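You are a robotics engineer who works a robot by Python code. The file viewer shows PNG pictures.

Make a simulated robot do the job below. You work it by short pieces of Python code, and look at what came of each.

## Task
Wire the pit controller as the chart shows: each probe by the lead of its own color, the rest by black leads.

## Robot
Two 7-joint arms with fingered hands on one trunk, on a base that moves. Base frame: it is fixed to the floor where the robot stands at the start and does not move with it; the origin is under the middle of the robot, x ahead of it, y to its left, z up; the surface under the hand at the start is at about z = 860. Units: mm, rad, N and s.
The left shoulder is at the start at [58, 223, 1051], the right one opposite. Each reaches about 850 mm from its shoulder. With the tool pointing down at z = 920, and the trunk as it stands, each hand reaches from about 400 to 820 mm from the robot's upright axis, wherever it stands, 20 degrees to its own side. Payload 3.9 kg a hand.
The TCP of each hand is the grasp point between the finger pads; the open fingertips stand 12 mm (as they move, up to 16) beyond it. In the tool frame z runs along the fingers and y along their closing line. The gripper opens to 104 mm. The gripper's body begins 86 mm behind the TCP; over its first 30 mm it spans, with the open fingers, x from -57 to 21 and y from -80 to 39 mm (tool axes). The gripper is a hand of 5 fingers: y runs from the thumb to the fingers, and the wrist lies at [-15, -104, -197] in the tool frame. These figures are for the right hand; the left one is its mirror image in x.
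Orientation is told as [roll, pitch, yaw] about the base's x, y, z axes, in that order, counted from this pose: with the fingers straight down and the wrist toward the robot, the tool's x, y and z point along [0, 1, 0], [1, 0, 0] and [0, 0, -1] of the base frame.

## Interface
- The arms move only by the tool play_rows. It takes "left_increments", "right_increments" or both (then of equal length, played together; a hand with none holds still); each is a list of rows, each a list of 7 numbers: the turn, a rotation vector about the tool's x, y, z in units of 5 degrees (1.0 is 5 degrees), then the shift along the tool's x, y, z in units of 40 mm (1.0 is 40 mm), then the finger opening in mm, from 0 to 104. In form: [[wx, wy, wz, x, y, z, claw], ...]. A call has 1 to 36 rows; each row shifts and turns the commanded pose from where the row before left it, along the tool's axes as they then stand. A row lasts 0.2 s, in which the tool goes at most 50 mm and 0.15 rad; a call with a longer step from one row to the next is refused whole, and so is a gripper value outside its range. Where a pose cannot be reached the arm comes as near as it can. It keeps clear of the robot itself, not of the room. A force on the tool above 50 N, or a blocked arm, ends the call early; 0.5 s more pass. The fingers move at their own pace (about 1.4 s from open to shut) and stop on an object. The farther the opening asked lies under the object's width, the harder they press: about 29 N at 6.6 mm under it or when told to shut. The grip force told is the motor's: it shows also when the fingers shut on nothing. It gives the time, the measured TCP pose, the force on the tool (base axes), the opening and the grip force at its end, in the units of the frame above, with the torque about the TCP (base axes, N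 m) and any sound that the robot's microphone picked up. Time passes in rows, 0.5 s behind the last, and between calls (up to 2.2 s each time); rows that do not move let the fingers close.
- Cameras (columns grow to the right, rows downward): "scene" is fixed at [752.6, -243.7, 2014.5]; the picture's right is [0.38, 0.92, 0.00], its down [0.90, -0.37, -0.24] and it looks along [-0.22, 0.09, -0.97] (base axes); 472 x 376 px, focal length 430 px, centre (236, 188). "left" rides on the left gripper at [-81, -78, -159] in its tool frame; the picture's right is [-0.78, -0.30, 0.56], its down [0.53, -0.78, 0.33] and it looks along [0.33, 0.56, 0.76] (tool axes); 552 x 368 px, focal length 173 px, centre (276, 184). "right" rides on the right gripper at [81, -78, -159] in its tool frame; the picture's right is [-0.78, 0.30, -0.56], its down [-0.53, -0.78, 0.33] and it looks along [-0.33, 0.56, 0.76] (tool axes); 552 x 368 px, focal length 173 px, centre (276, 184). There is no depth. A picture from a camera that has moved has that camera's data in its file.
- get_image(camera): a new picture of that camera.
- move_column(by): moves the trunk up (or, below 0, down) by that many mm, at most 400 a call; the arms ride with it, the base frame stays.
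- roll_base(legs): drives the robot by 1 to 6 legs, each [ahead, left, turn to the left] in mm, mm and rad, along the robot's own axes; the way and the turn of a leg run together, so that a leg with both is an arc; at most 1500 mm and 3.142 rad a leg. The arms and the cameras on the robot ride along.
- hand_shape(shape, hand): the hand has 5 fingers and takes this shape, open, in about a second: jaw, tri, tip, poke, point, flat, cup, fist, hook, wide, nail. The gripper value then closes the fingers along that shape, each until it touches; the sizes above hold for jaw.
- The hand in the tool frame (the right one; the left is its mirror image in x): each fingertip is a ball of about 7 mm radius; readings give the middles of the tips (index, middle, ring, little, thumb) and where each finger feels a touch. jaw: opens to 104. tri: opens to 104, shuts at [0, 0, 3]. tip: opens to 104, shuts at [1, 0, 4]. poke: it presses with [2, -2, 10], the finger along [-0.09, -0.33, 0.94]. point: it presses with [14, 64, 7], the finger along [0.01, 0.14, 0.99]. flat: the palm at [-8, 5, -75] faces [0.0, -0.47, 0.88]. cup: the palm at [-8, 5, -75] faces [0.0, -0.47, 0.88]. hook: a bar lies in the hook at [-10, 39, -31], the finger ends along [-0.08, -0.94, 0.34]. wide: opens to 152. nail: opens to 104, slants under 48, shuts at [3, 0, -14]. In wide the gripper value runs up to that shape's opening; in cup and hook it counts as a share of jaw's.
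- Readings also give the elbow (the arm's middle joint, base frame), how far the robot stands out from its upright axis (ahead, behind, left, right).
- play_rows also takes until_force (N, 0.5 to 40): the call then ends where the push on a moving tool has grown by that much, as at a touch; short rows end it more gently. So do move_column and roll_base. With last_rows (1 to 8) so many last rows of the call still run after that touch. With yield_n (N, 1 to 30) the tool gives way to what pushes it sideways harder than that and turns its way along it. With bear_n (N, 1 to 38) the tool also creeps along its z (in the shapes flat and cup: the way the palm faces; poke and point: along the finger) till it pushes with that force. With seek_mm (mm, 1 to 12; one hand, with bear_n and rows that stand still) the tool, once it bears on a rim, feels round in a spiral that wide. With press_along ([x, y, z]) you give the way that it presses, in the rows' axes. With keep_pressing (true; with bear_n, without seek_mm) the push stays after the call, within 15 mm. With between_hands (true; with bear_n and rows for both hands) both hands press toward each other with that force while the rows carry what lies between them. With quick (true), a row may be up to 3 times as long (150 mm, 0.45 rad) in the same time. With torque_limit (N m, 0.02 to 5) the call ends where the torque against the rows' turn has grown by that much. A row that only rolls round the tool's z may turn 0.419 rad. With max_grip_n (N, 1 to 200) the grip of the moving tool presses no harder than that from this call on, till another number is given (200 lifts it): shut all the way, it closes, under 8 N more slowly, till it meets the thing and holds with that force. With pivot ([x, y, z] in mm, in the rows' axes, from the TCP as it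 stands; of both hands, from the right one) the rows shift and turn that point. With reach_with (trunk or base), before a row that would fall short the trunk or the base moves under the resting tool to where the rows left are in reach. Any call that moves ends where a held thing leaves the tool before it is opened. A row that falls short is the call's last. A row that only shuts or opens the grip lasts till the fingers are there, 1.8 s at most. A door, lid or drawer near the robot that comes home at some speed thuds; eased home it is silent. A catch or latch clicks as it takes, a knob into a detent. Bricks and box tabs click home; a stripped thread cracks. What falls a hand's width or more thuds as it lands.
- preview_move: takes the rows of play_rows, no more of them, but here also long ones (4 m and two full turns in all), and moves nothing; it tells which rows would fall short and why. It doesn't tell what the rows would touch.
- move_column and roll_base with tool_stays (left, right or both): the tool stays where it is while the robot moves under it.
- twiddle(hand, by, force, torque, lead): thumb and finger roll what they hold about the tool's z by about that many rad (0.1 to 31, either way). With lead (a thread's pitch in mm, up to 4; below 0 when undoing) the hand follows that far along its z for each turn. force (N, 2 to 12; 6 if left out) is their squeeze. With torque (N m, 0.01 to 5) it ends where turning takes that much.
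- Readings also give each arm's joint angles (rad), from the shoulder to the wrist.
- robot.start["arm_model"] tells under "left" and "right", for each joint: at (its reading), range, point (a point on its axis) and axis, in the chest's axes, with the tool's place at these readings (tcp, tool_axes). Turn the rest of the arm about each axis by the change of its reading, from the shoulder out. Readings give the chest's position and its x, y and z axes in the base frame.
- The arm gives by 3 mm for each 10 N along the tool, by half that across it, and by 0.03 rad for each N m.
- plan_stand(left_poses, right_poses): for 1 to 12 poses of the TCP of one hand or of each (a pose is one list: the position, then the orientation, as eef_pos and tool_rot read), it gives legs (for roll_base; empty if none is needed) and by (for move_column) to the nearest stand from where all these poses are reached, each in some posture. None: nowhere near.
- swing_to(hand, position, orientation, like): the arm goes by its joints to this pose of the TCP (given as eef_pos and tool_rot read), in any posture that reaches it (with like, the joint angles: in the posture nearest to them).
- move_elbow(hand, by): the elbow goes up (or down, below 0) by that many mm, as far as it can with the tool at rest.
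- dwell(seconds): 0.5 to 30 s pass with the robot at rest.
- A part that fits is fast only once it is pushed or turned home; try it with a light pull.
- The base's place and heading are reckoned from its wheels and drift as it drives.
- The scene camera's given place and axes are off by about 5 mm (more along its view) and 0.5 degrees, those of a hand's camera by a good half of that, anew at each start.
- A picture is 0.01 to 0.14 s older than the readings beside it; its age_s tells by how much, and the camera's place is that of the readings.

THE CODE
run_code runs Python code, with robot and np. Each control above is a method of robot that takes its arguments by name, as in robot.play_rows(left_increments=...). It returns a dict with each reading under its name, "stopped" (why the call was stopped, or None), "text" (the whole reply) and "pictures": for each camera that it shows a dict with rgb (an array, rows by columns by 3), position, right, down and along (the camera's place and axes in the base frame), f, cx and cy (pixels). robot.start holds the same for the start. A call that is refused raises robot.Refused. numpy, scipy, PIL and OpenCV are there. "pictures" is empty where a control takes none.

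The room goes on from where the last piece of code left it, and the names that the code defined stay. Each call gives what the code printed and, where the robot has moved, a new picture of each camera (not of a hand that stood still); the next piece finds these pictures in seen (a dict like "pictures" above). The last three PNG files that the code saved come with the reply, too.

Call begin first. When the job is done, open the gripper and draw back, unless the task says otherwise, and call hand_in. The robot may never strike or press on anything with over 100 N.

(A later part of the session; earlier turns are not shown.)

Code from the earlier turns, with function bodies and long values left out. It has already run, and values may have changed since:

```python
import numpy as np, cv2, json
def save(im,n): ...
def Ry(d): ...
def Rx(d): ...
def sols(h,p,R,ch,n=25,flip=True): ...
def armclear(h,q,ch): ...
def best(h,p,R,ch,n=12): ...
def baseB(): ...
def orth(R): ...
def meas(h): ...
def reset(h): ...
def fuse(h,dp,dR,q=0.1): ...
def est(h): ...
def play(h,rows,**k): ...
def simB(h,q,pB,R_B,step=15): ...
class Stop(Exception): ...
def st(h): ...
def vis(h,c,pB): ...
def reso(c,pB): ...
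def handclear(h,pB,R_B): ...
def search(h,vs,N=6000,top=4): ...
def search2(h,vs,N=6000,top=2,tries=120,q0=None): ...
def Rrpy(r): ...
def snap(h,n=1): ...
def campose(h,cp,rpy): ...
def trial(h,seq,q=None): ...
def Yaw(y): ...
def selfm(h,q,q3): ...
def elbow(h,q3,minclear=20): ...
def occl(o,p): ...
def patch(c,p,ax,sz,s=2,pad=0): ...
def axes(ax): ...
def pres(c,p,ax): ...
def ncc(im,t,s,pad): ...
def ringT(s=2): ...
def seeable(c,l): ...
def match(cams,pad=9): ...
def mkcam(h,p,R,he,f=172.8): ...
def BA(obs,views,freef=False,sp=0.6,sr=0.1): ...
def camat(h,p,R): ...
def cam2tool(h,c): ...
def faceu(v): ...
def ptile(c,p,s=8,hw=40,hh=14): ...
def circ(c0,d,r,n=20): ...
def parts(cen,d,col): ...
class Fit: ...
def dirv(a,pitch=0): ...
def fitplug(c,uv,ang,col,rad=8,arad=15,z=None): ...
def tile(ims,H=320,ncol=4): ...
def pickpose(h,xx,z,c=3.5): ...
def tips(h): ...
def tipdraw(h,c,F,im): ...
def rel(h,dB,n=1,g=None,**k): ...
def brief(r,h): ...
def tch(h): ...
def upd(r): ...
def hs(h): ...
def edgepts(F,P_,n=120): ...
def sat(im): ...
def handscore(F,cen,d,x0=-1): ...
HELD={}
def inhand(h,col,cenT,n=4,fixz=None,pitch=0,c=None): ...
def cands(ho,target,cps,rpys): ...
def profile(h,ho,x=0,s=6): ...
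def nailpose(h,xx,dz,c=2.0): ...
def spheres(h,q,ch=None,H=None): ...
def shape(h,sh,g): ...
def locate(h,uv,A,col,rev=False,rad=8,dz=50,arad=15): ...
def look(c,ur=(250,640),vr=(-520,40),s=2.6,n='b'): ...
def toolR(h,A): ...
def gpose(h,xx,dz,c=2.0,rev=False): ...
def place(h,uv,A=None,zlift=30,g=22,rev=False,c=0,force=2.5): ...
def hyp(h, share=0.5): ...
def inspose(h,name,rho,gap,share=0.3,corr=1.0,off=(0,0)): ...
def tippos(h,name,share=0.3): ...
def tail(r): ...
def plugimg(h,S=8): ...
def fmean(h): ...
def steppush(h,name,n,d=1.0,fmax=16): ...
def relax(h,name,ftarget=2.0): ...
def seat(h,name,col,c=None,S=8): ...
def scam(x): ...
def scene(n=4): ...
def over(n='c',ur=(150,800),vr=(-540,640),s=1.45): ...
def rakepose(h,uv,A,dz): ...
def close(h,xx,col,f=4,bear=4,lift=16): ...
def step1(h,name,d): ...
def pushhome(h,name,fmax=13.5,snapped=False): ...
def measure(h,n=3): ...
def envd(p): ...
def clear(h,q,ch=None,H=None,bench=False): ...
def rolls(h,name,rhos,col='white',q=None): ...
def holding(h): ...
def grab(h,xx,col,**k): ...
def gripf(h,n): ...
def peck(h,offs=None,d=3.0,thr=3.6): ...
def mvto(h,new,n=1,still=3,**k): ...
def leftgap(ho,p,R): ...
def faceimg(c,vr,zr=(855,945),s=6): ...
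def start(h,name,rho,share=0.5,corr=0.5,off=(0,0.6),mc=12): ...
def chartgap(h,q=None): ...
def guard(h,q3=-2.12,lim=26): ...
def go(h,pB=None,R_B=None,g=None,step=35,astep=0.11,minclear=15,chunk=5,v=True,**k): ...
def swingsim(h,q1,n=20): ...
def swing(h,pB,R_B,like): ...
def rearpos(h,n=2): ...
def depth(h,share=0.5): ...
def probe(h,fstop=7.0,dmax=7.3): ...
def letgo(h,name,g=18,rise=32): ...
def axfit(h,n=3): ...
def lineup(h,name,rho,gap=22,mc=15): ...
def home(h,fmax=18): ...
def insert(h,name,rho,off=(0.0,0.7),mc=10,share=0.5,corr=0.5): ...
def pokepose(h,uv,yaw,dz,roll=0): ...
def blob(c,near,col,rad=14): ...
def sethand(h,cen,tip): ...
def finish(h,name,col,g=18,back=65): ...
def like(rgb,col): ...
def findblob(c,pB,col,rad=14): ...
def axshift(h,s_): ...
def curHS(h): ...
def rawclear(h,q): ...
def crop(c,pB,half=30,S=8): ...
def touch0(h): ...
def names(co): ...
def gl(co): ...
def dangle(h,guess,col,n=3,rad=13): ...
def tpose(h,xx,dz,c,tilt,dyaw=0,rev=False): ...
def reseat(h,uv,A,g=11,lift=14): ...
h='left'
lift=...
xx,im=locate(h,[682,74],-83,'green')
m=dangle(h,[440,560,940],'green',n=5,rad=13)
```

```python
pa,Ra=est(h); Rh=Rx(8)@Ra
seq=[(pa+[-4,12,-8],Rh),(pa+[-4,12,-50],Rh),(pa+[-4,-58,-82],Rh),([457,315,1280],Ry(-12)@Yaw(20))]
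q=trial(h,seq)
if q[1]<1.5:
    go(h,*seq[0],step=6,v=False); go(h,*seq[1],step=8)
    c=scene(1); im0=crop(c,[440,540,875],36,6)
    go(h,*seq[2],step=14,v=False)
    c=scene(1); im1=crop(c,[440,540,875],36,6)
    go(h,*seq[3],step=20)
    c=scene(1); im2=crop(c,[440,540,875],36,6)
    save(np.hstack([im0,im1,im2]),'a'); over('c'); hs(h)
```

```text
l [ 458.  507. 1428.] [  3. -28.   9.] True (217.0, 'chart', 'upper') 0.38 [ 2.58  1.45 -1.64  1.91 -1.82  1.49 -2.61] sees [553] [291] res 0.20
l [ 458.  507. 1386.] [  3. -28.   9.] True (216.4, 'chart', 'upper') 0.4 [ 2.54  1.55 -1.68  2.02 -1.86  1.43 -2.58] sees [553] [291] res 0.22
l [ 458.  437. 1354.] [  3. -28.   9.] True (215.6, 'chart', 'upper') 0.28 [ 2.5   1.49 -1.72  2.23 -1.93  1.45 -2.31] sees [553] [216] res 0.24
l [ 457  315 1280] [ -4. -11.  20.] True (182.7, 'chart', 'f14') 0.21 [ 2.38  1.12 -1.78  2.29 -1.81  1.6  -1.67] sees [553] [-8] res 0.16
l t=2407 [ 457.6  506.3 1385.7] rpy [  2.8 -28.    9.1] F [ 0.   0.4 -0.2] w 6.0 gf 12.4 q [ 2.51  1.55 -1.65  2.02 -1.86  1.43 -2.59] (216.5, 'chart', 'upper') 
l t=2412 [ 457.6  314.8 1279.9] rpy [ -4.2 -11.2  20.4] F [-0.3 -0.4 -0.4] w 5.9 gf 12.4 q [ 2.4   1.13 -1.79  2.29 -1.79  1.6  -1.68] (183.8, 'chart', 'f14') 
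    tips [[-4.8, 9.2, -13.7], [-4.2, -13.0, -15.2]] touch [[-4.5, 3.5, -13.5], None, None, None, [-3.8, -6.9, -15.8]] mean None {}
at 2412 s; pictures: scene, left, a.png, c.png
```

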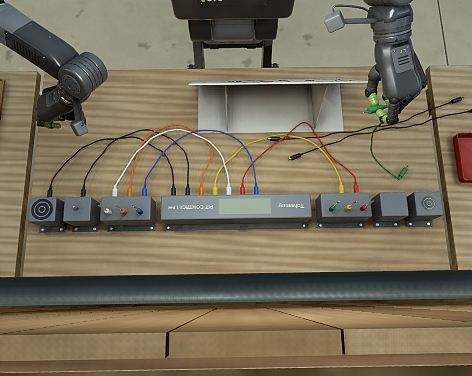

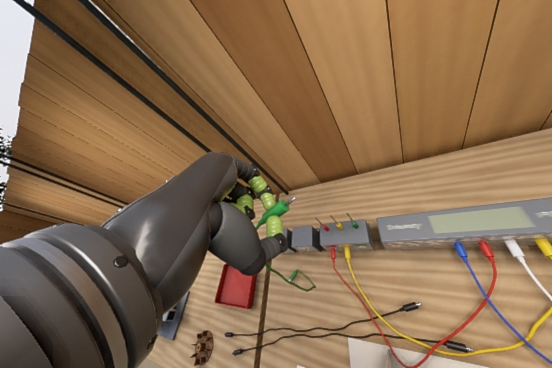

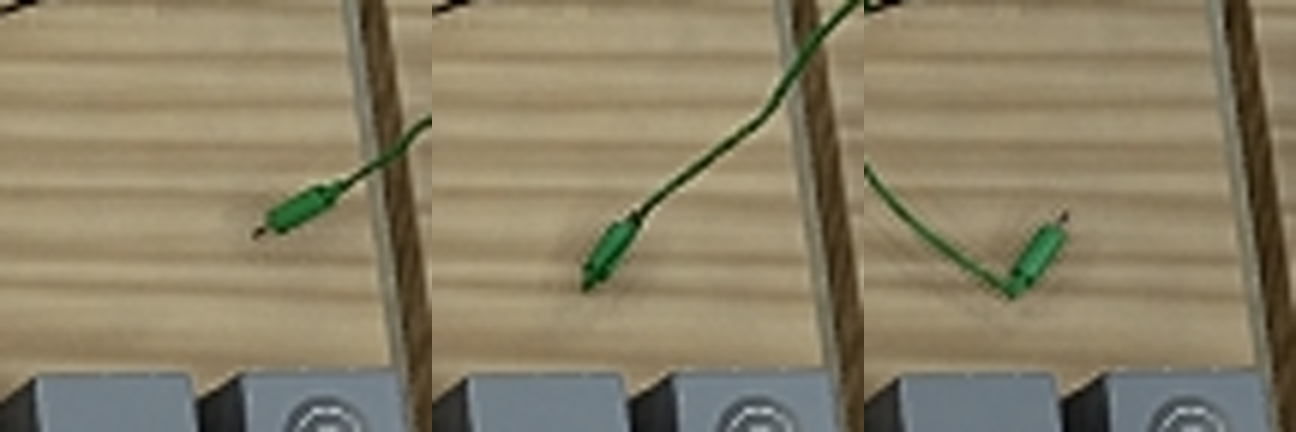

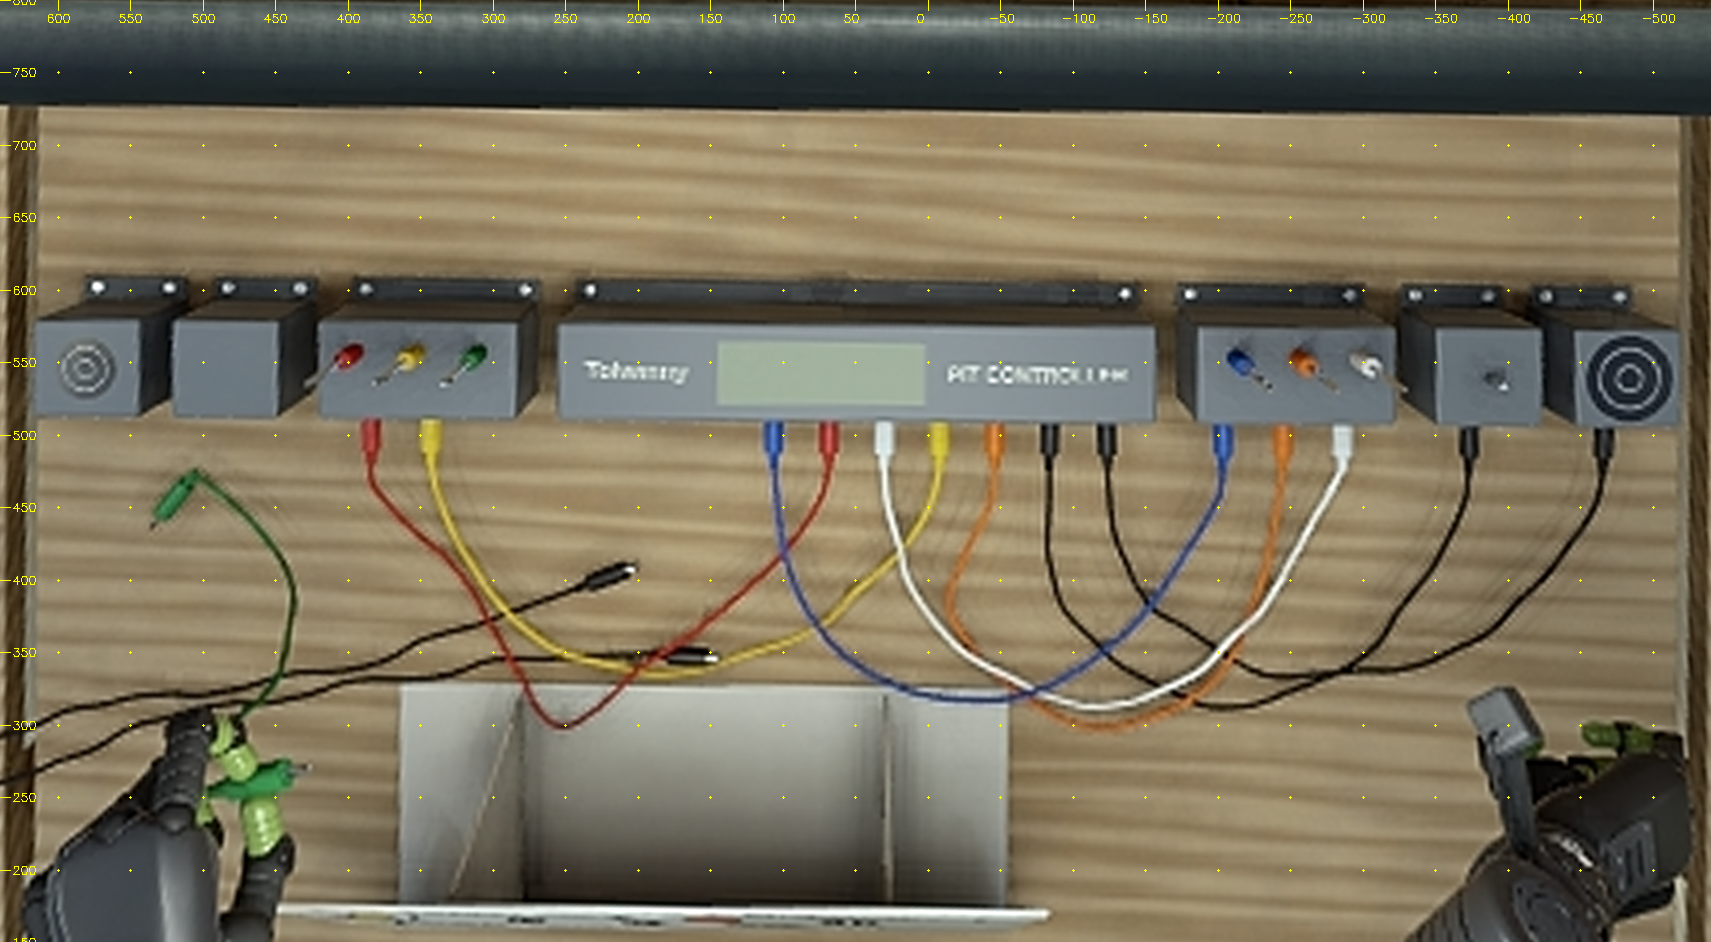

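```python
seq=[([455,230,1170],Yaw(35)),([455,170,1050],Yaw(70)),([455,155,960],Yaw(88))]
q=trial(h,seq)
for A in (140,120): trial(h,[([440,380,1040],Yaw(140)),([435,490,1000],Yaw(195)),gpose(h,np.r_[455,520,A],50,18),gpose(h,np.r_[455,520,A],0,3)],q)
rolls(h,'green',[-12,-20,-26],q=q); rolls(h,'1',[22],q=q)
```

```text
l [ 455  230 1170] [ 0.  0. 35.] True (118.2, 'chart', 'f14') 0.21 [ 2.17  0.71 -1.89  2.23 -1.74  1.67 -1.09] sees [374] [-8] res 0.14
l [ 455  170 1050] [ 0.  0. 70.] True (79.9, 'chart', 'f21') 0.23 [ 1.87  0.31 -1.99  1.95 -1.63  1.78 -0.34] sees [553] [-8] res 0.08
l [455 155 960] [ 0.  0. 88.] True (66.5, 'chart', 'wrist') 0.24 [ 1.66  0.19 -2.06  1.72 -1.61  1.74 -0.08] sees [553] [29] res 0.04
l [ 440  380 1040] [  0.   0. 140.] True (65.1, 'chart', 'f9') 0.13 [ 1.85  0.82 -2.09  1.74 -1.33  1.88  0.15] sees [553] [291] res 0.08
l [ 435  490 1000] [   0.    0. -165.] True (67.3, 'chart', 'f9') 0.13 [ 1.75  1.04 -2.12  1.32 -1.08  1.79  0.47] sees [553] [142] res 0.19
l [471. 507. 904.] [   0.    0. -130.] True (35.2, 'dev', 'f13') 0.25 [ 1.45  0.93 -2.08  0.88 -0.79  1.57  0.64] sees [553] [-459] res 0.56
l [459. 516. 854.] [   0.    0. -130.] True (18.0, 'dev', 'f20') 0.45 [ 1.32  0.88 -2.07  0.76 -0.76  1.53  0.54] sees [553] [-459] res 1.13
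l [ 440  380 1040] [  0.   0. 140.] True (65.1, 'chart', 'f9') 0.13 [ 1.85  0.82 -2.09  1.74 -1.33  1.88  0.15] sees [553] [291] res 0.08
l [ 435  490 1000] [   0.    0. -165.] True (67.3, 'chart', 'f9') 0.13 [ 1.75  1.04 -2.12  1.32 -1.08  1.79  0.47] sees [553] [142] res 0.19
l [465. 502. 904.] [   0.    0. -150.] True (35.4, 'dev', 'f15') 0.25 [ 1.47  0.88 -2.1   0.93 -0.93  1.64  0.43] sees [553] [461] res 0.36
l [458. 515. 854.] [   0.    0. -150.] True (15.3, 'dev', 'f20') 0.39 [ 1.34  0.82 -2.1   0.78 -0.91  1.59  0.33] sees [553] [461] res 0.80
  green -12 True (17.1, 'dev', 'f2') 0.26 [ 1.56  0.31 -2.3   1.52 -1.81  1.66 -0.28] {'table': 32, 'probe': 37, 'chart': 70, 'plug': 4}
  green -20 True (17.4, 'dev', 'f2') 0.21 [ 1.53  0.21 -2.35  1.44 -1.8   1.74 -0.26] {'table': 27, 'probe': 35, 'chart': 63, 'plug': 8}
  green -26 True (14.1, 'dev', 'f17') 0.18 [ 1.51  0.15 -2.39  1.38 -1.79  1.81 -0.25] {'table': 24, 'probe': 35, 'chart': 56, 'plug': 10}
  1 22 True (14.1, 'dev', 'f4') 0.54 [ 1.5   0.34 -2.01  1.56 -1.72  1.36 -0.29] {'table': 25, 'probe': 89, 'chart': 59, 'plug': 8}
at 2412 s; pictures: none, as the robot has not moved
```

```python
for p_,R_ in seq: go(h,p_,R_,step=22,v=False)
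hs(h); im=lineup(h,'1',22); save(im,'a'); hs(h); over('c')
```

```text
tips [[-4.8, 9.2, -13.7], [-4.2, -13.0, -15.2]] touch [[-5.3, 3.8, -13.7], None, None, None, [-2.6, -6.5, -15.6]] mean None {}
l t=2422 [470.1 136.8 887.1] rpy [-0.1 22.2 89.6] F [ 0.2  0.4 -0.3] w 5.9 gf 13.1 q [ 1.56  0.36 -2.09  1.73 -1.72  1.31 -0.15] (28.7, 'plug', 'f14') 
  inhand [ -6.08  -1.71 -14.26] yaw 2.2 tip [-34.06  -0.63 -14.26] score 1.40
  inhand [ -5.99  -1.46 -14.26] yaw 1.4 tip [-33.99  -0.78 -14.26] score 1.40
  inhand [ -6.03  -1.45 -14.26] yaw 1.4 tip [-34.02  -0.78 -14.26] score 1.39
  touch [[-5.3, 3.8, -14.0], [-4.0, -6.9, -14.8]] tips [[-4.8, 9.2, -13.7], [-4.2, -13.0, -15.2]] za -14.3 zb -14.4 -> [ -6.1  -1.6 -14.4]
  axial shift 0.5 cen [ -6.6  -1.6 -14.4] tip [-34.6  -0.8 -14.4]
    tips [[-4.8, 9.2, -13.7], [-4.2, -13.0, -15.2]] touch [[-4.8, 3.6, -14.1], None, None, None, [-4.2, -6.4, -15.3]] mean [0.4 0.2 0.2] {}
at 2424 s; pictures: scene, left, a.png, c.png
```

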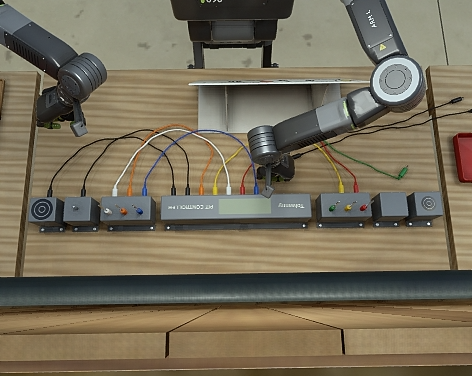

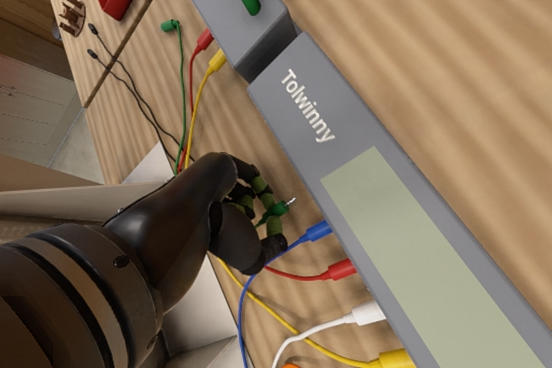

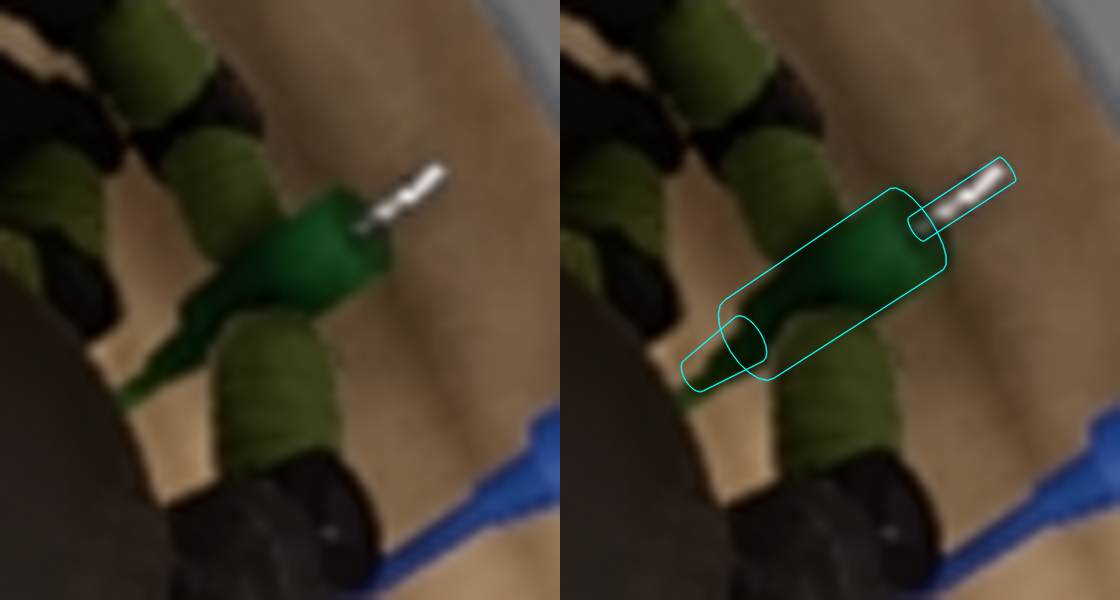

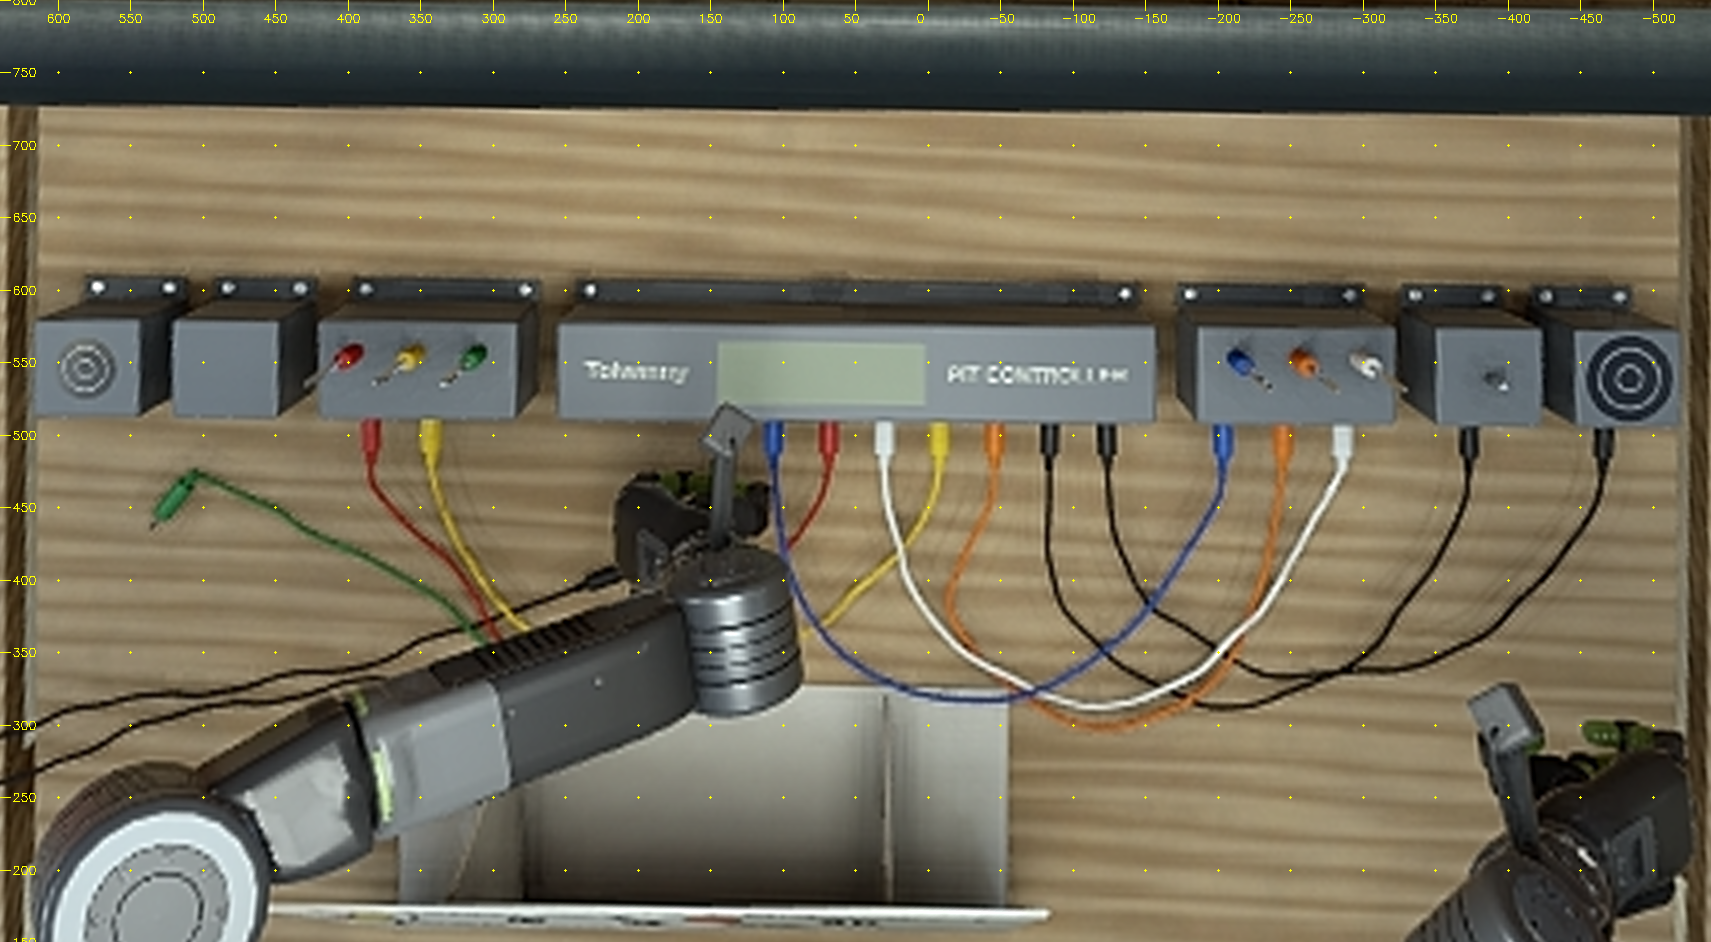

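```python
ok=insert(h,'1',22,off=(0.6,0.1)); print(ok)
if ok: finish(h,'1','green',g=18); over('c')
```

```text
end clearance (18.1, 'dev', 'f4') 0.49
   c [-3.  0.  0.] F [ 0.   0.2 -0.1] w 5.1 
   c [-1.  0.  0.] F [ 0.1  0.1 -0.3] w 5.1 
   c [0.4 0.  0. ] F [-0.3  0.2 -0.1] w 5.1 
   c [1.8 0.  0. ] F [-0.5 -0.5 -0.7] w 5.1 
   c [ 3.2  0.  -0.2] F [-0.9 -0.4 -0.5] w 5.1 
   c [ 4.6  0.  -0.2] F [-2.9 -0.1 -0. ] w 5.1 
   c [ 6.   0.  -0.2] F [-4.4 -0.  -0.2] w 5.1 
  hand depth 4.1 slip 0.0 -> pin 4.1
   c [ 7.3  0.  -0.2] F [-5.3  0.3  0.5] w 5.1 
   c [ 8.6  0.  -0.2] F [-4.9  0.8 -0.1] w 5.1 
   c [ 9.9  0.1 -0.2] F [-5.7  0.3  0.7] w 5.1 
   c [11.2  0.1 -0.2] F [-7.4  0.7  0.9] w 5.1 
   c [12.5  0.1  0. ] F [-7.  -0.2  1. ] w 5.3 
   c [13.8  0.1  0.2] F [-6.9 -0.7  0.4] w 5.3 
   c [15.1  0.1  0.2] F [-8.8  0.4  0.5] w 5.3 
   c [16.4  0.1  0.2] F [-10.7   0.6   0.7] w 5.3 
   c [17.7  0.1  0.2] F [-11.4   0.2   1.4] w 5.3 
   c [19.   0.1  0.4] F [-13.5   0.7   1.2] w 5.3 
   c [20.3  0.1  0.7] F [-9.5  0.3  0.9] w 5.3 snap
   c [21.2  0.1  0.8] F [-10.4   0.8   1.1] w 5.2 
   c [22.1  0.3  1. ] F [-12.2   0.8   0.5] w 5.1 
True
   c [18.6  0.3  1. ] F [-6.7  1.   0.6] w 5.1 
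   c [15.3  0.3  1. ] F [-2.4 -0.   0.5] w 5.1 
   c [14.1  0.3  1. ] F [ 0.8 -0.3 -0. ] w 5.1 
    tips [[-3.3, 16.9, -14.6], [-1.4, -16.7, -15.3]] touch None mean [ 0.5 -0.   0.1] {}
l t=2452 [502.5 150.4 916.5] rpy [ 0.5 22.  89.3] F [-0.1 -0.9 -0.9] w 18.7 gf 0.1 q [ 1.6   0.39 -2.05  1.65 -1.66  1.35 -0.3 ] (22.8, 'dev', 'f2') 
  seat 1 gap 0.25 score 0.33 cam [ -3.  -5. 207.]
at 2453 s; pictures: scene, left, a.png, c.png
```

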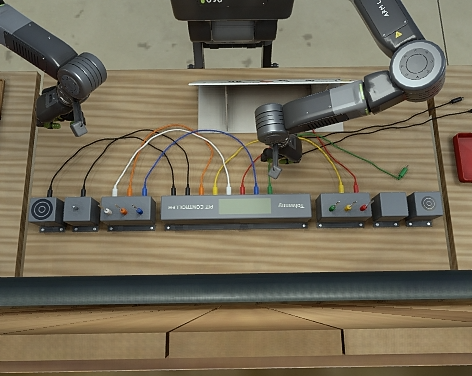

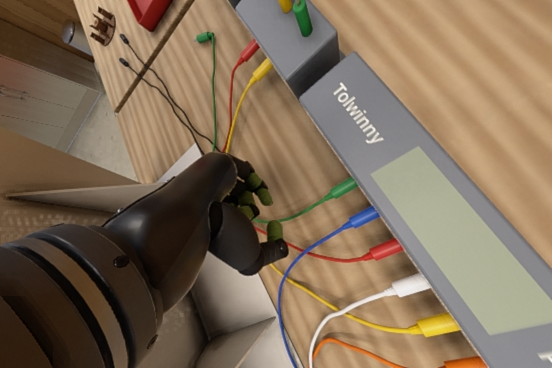

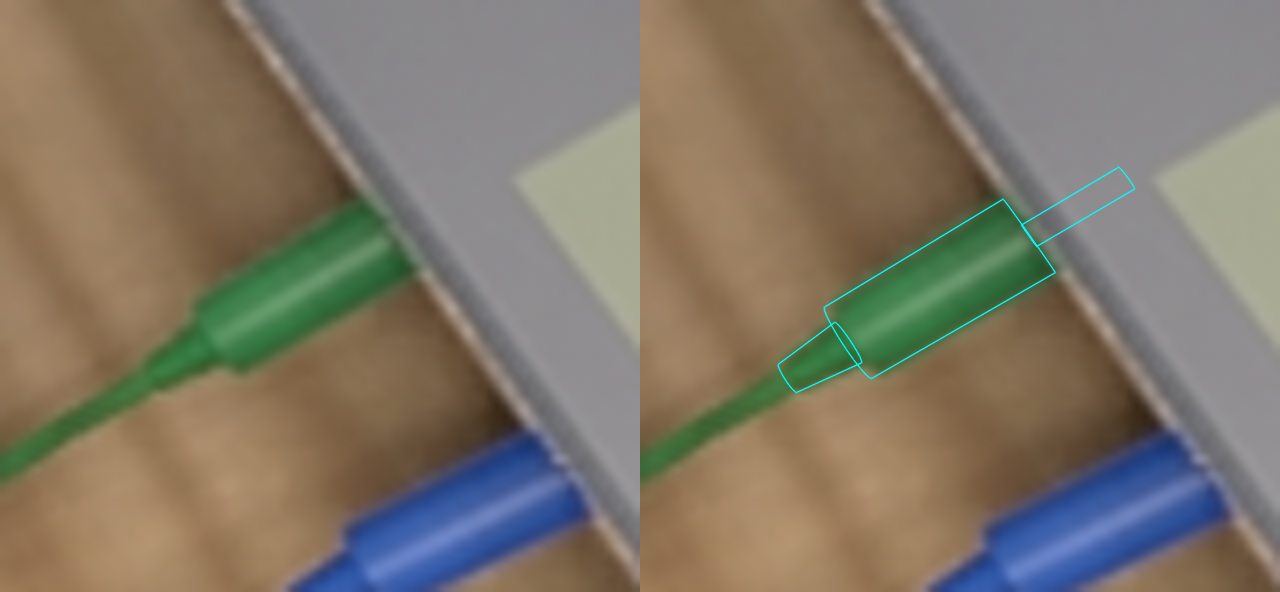

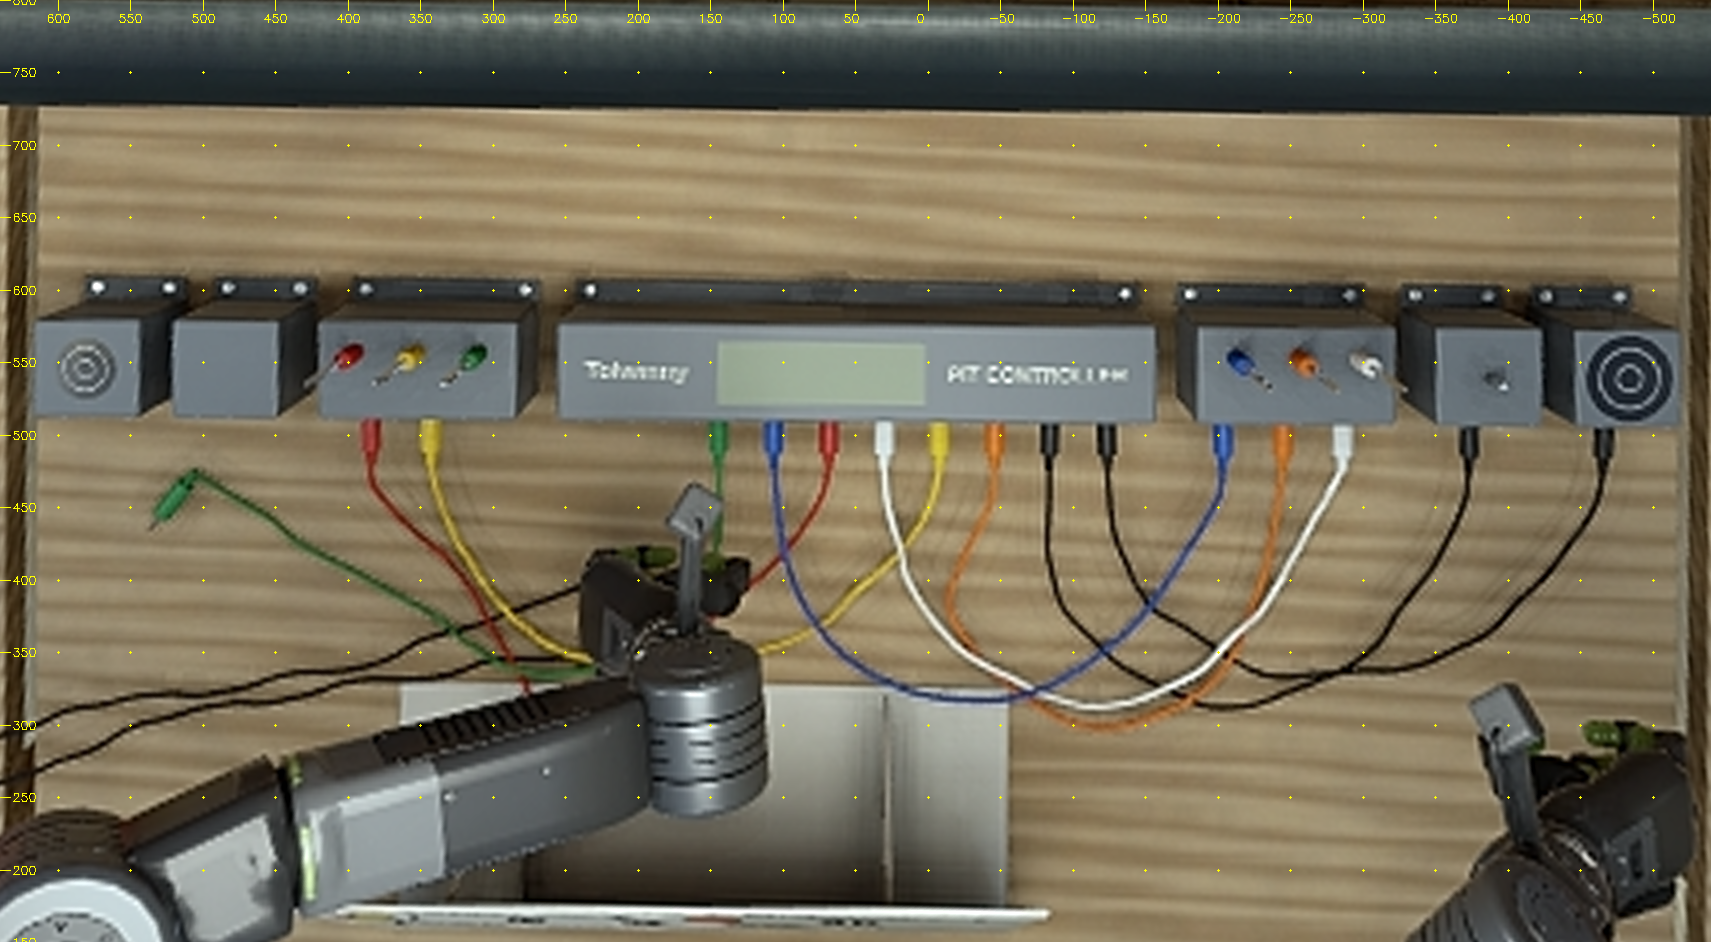

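```python
go(h,[440,210,1020],Yaw(100),g=22,v=False); go(h,[440,400,1040],Yaw(140),v=False); go(h,[435,500,990],Yaw(200),v=False)
xx,im=locate(h,[455,520],140,'green'); save(im,'a'); st(h)
```

```text
plug [456.5 519.6 142.6] score 0.40
l t=2462 [472.7 506.8 903.8] rpy [   0.    -0.  -130.1] F [0.8 0.9 1.2] w 22.1 gf 0.0 q [ 1.5   0.93 -2.15  0.89 -0.75  1.57  0.63] (34.2, 'dev', 'f13')
at 2462 s; pictures: scene, left, a.png
```

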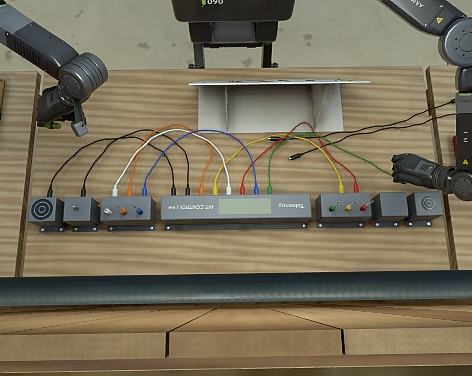

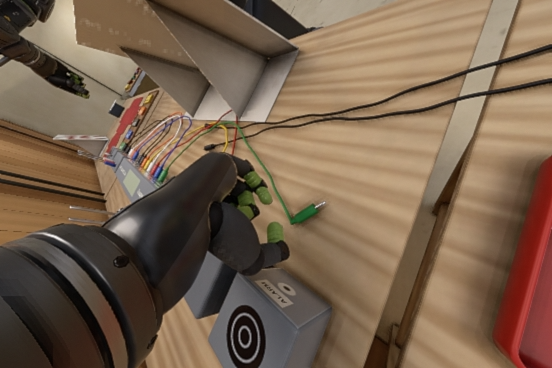

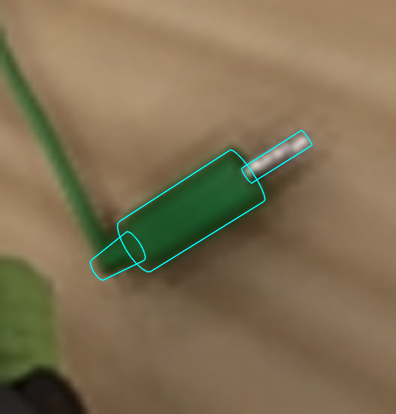

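```python
grab(h,xx,'green',c=3,mc=7); gripf(h,12); hs(h)
seq=[([435,505,935],Yaw(215)),([425,470,960],Yaw(160)),([435,420,965],Yaw(110)),([450,310,955],Yaw(90))]
q=trial(h,seq)
for p_,R_ in seq: go(h,p_,R_,step=20,v=False); hs(h)
over('c')
im=lineup(h,'green',-20); save(im,'a'); hs(h)
```

```text
l t=2465 [460.3 516.5 852.8] rpy [   0.2   -0.1 -127.3] F [0.3 0.6 0.6] w 21.8 gf 0.1 q [ 1.32  0.89 -2.1   0.76 -0.71  1.5   0.56] (18.4, 'dev', 'f20') stopped in row 6 (left hand): the force on the tool changed by as much as was asked; the commanded pose now lies on the row's line, as far along as the tool got
    tips [[-3.2, 18.2, -13.7], [-2.2, -19.3, -15.1]] touch [[-6.0, 13.9, -7.5], None, None, None, None] mean None {}
    tips [[-4.2, 10.3, -15.0], [-3.0, -13.5, -15.9]] touch [[-3.6, 7.9, -11.6], None, None, None, [-2.8, -6.9, -15.8]] mean [-0.3 -0.2  1.7] {}
l t=2468 [460.9 517.  866.6] rpy [   0.2   -0.  -127.3] F [-0.  -0.5 -0.9] w 9.1 gf 5.4 q [ 1.36  0.91 -2.1   0.81 -0.73  1.51  0.58] (27.3, 'dev', 'f20') 
    tips [[-2.9, 10.3, -13.6], [-3.0, -13.5, -15.9]] touch [[-3.5, 4.8, -14.0], None, None, None, [-3.0, -6.5, -16.3]] mean None {}
    tips [[-3.8, 9.0, -13.4], [-1.8, -11.6, -16.4]] touch [[-4.3, 5.3, -13.8], None, None, None, [-3.0, -6.3, -15.9]] mean [ 0.2 -0.3  0. ] {}
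l [435 505 935] [   0.    0. -145.] True (44.1, 'dev', 'f20') 0.4 [ 1.6   1.04 -2.16  1.16 -0.93  1.61  0.57] sees [553] [374] res 0.54
l [425 470 960] [  0.   0. 160.] True (74.9, 'dev', 'f14') 0.3 [ 1.75  0.97 -2.22  1.55 -1.34  1.71  0.15] sees [553] [461] res 0.02
l [435 420 965] [  0.   0. 110.] True (72.0, 'chart', 'fore') 0.28 [ 1.82  0.89 -2.28  1.9  -1.74  1.66 -0.22] sees [553] [333] res 0.07
l [450 310 955] [ 0.  0. 90.] True (66.3, 'chart', 'wrist') 0.29 [ 1.75  0.61 -2.22  1.96 -1.79  1.64 -0.21] sees [553] [179] res 0.03
    tips [[-3.8, 9.0, -13.4], [-1.8, -11.6, -16.4]] touch [[-3.7, 5.4, -14.5], None, None, None, [-3.4, -7.5, -15.3]] mean None {}
    tips [[-3.8, 9.0, -13.4], [-3.7, -11.9, -15.3]] touch [[-3.5, 5.2, -14.4], None, None, None, [-3.3, -6.9, -15.4]] mean None {}
    tips [[-3.8, 9.0, -13.4], [-3.7, -12.3, -14.6]] touch [[-4.3, 5.6, -13.8], None, None, None, [-4.1, -7.3, -15.0]] mean None {}
    tips [[-3.8, 9.0, -13.4], [-3.7, -12.3, -14.6]] touch [[-4.5, 5.5, -13.9], None, None, None, [-4.2, -7.1, -14.0]] mean None {}
l t=2480 [472.3 298.8 887.2] rpy [ -0.1 -20.   89.7] F [ 0.  -0.1 -1.3] w 6.4 gf 11.7 q [ 1.52  0.27 -2.33  1.59 -1.83  1.79 -0.14] (28.3, 'plug', 'f1') 
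  inhand [ -4.97  -0.89 -14.28] yaw -1.6 tip [-32.96  -1.68 -14.28] score 1.36
  inhand [ -4.77  -1.13 -14.28] yaw -1.0 tip [-32.77  -1.61 -14.28] score 1.34
  inhand [ -4.68  -0.91 -14.28] yaw -1.5 tip [-32.68  -1.64 -14.28] score 1.40
  touch [[-4.1, 5.1, -14.0], [-3.9, -7.1, -15.0]] tips [[-3.8, 9.0, -13.4], [-3.7, -12.3, -14.6]] za -14.6 zb -14.5 -> [ -4.9  -1.1 -14.5]
  axial shift -5.0 cen [  0.1  -1.  -14.5] tip [-27.9  -1.7 -14.5]
    tips [[-3.8, 9.0, -13.4], [-3.7, -12.3, -14.6]] touch [[-3.9, 5.1, -13.8], None, None, None, [-3.9, -7.5, -15.0]] mean [-0.1  0.2  0. ] {}
at 2482 s; pictures: scene, left, c.png, a.png
```

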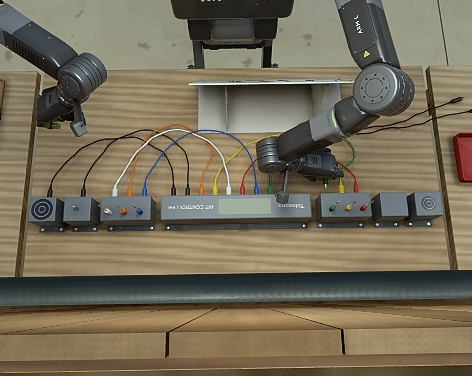

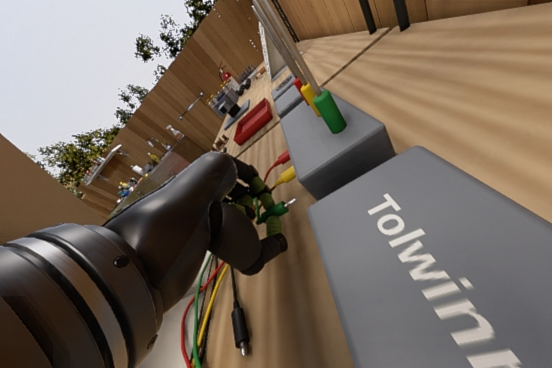

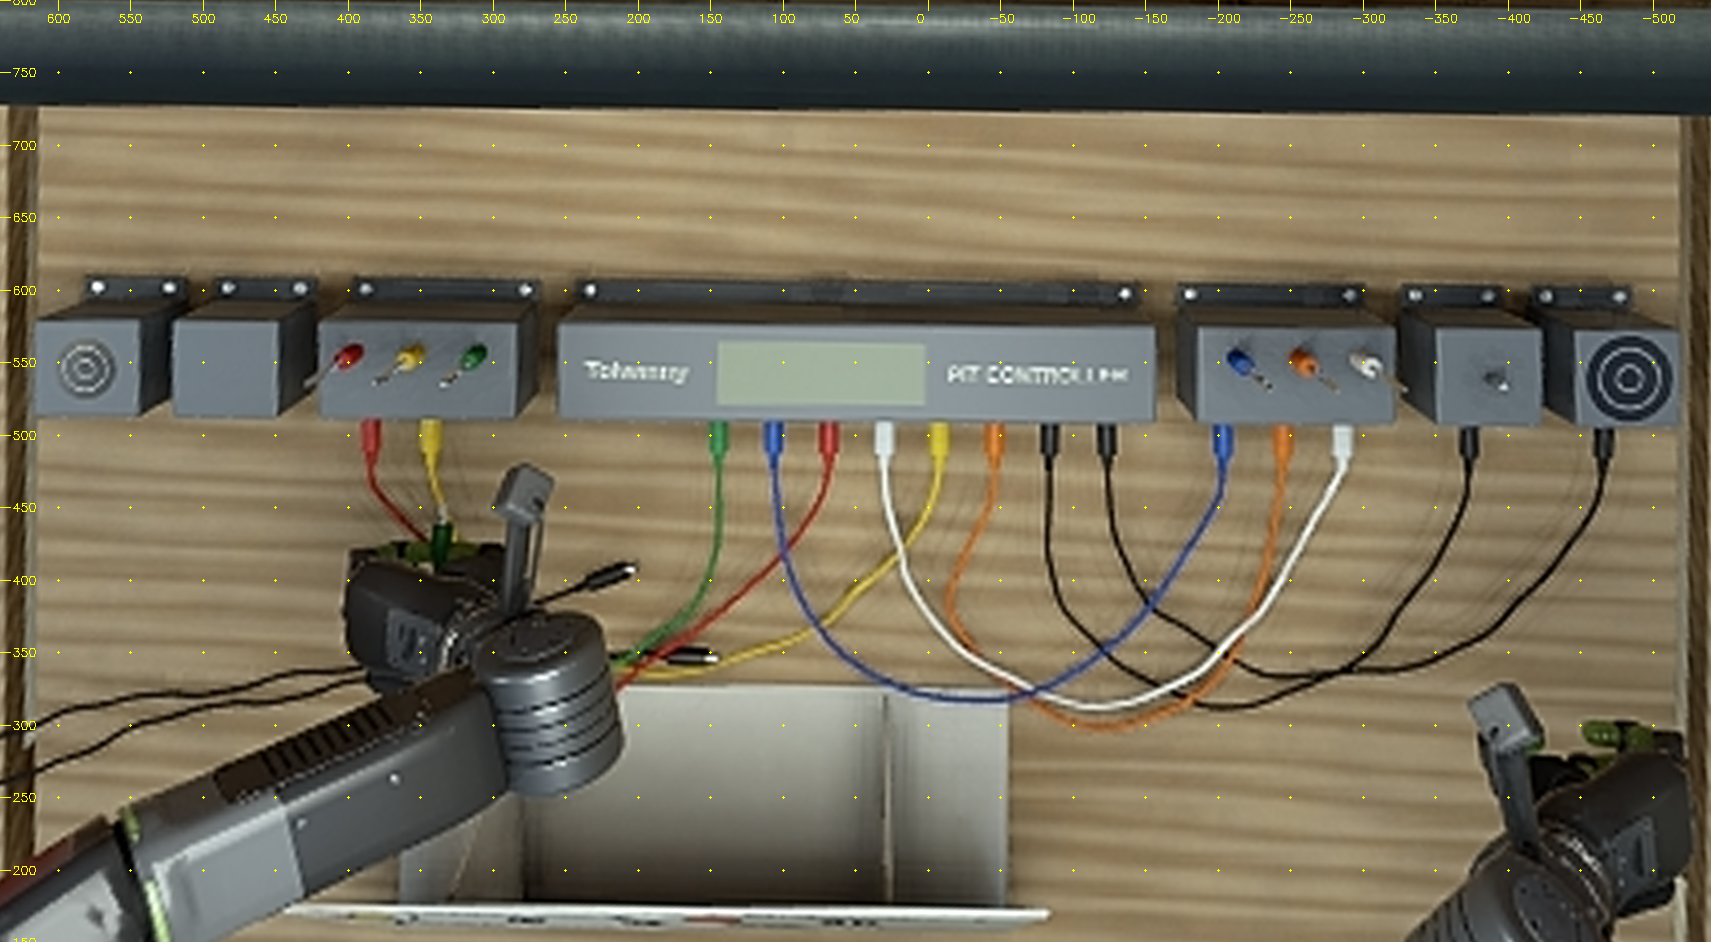

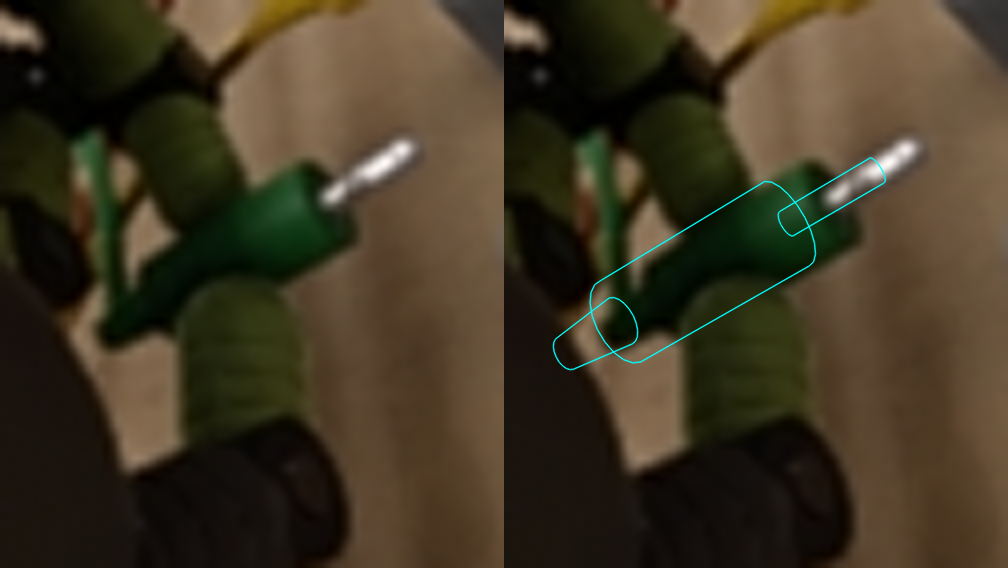

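```python
axshift(h,6.0); print(HELD[h])
c=snap(h,3); p_,R_=est(h); F=Fit(c,p_+R_@HELD[h]['cen'],'green',half=30,S=8)
save(np.hstack([F.im,F.draw(p_+R_@HELD[h]['cen'],R_@HELD[h]['d'])]),'a'); over('c')
```

```text
{'cen': array([ -5.95,  -1.14, -14.53]), 'd': array([-1.  , -0.02,  0.  ]), 'tip': array([-33.94,  -1.81, -14.53]), 'col': 'green'}
at 2482 s; pictures: a.png, c.png
```

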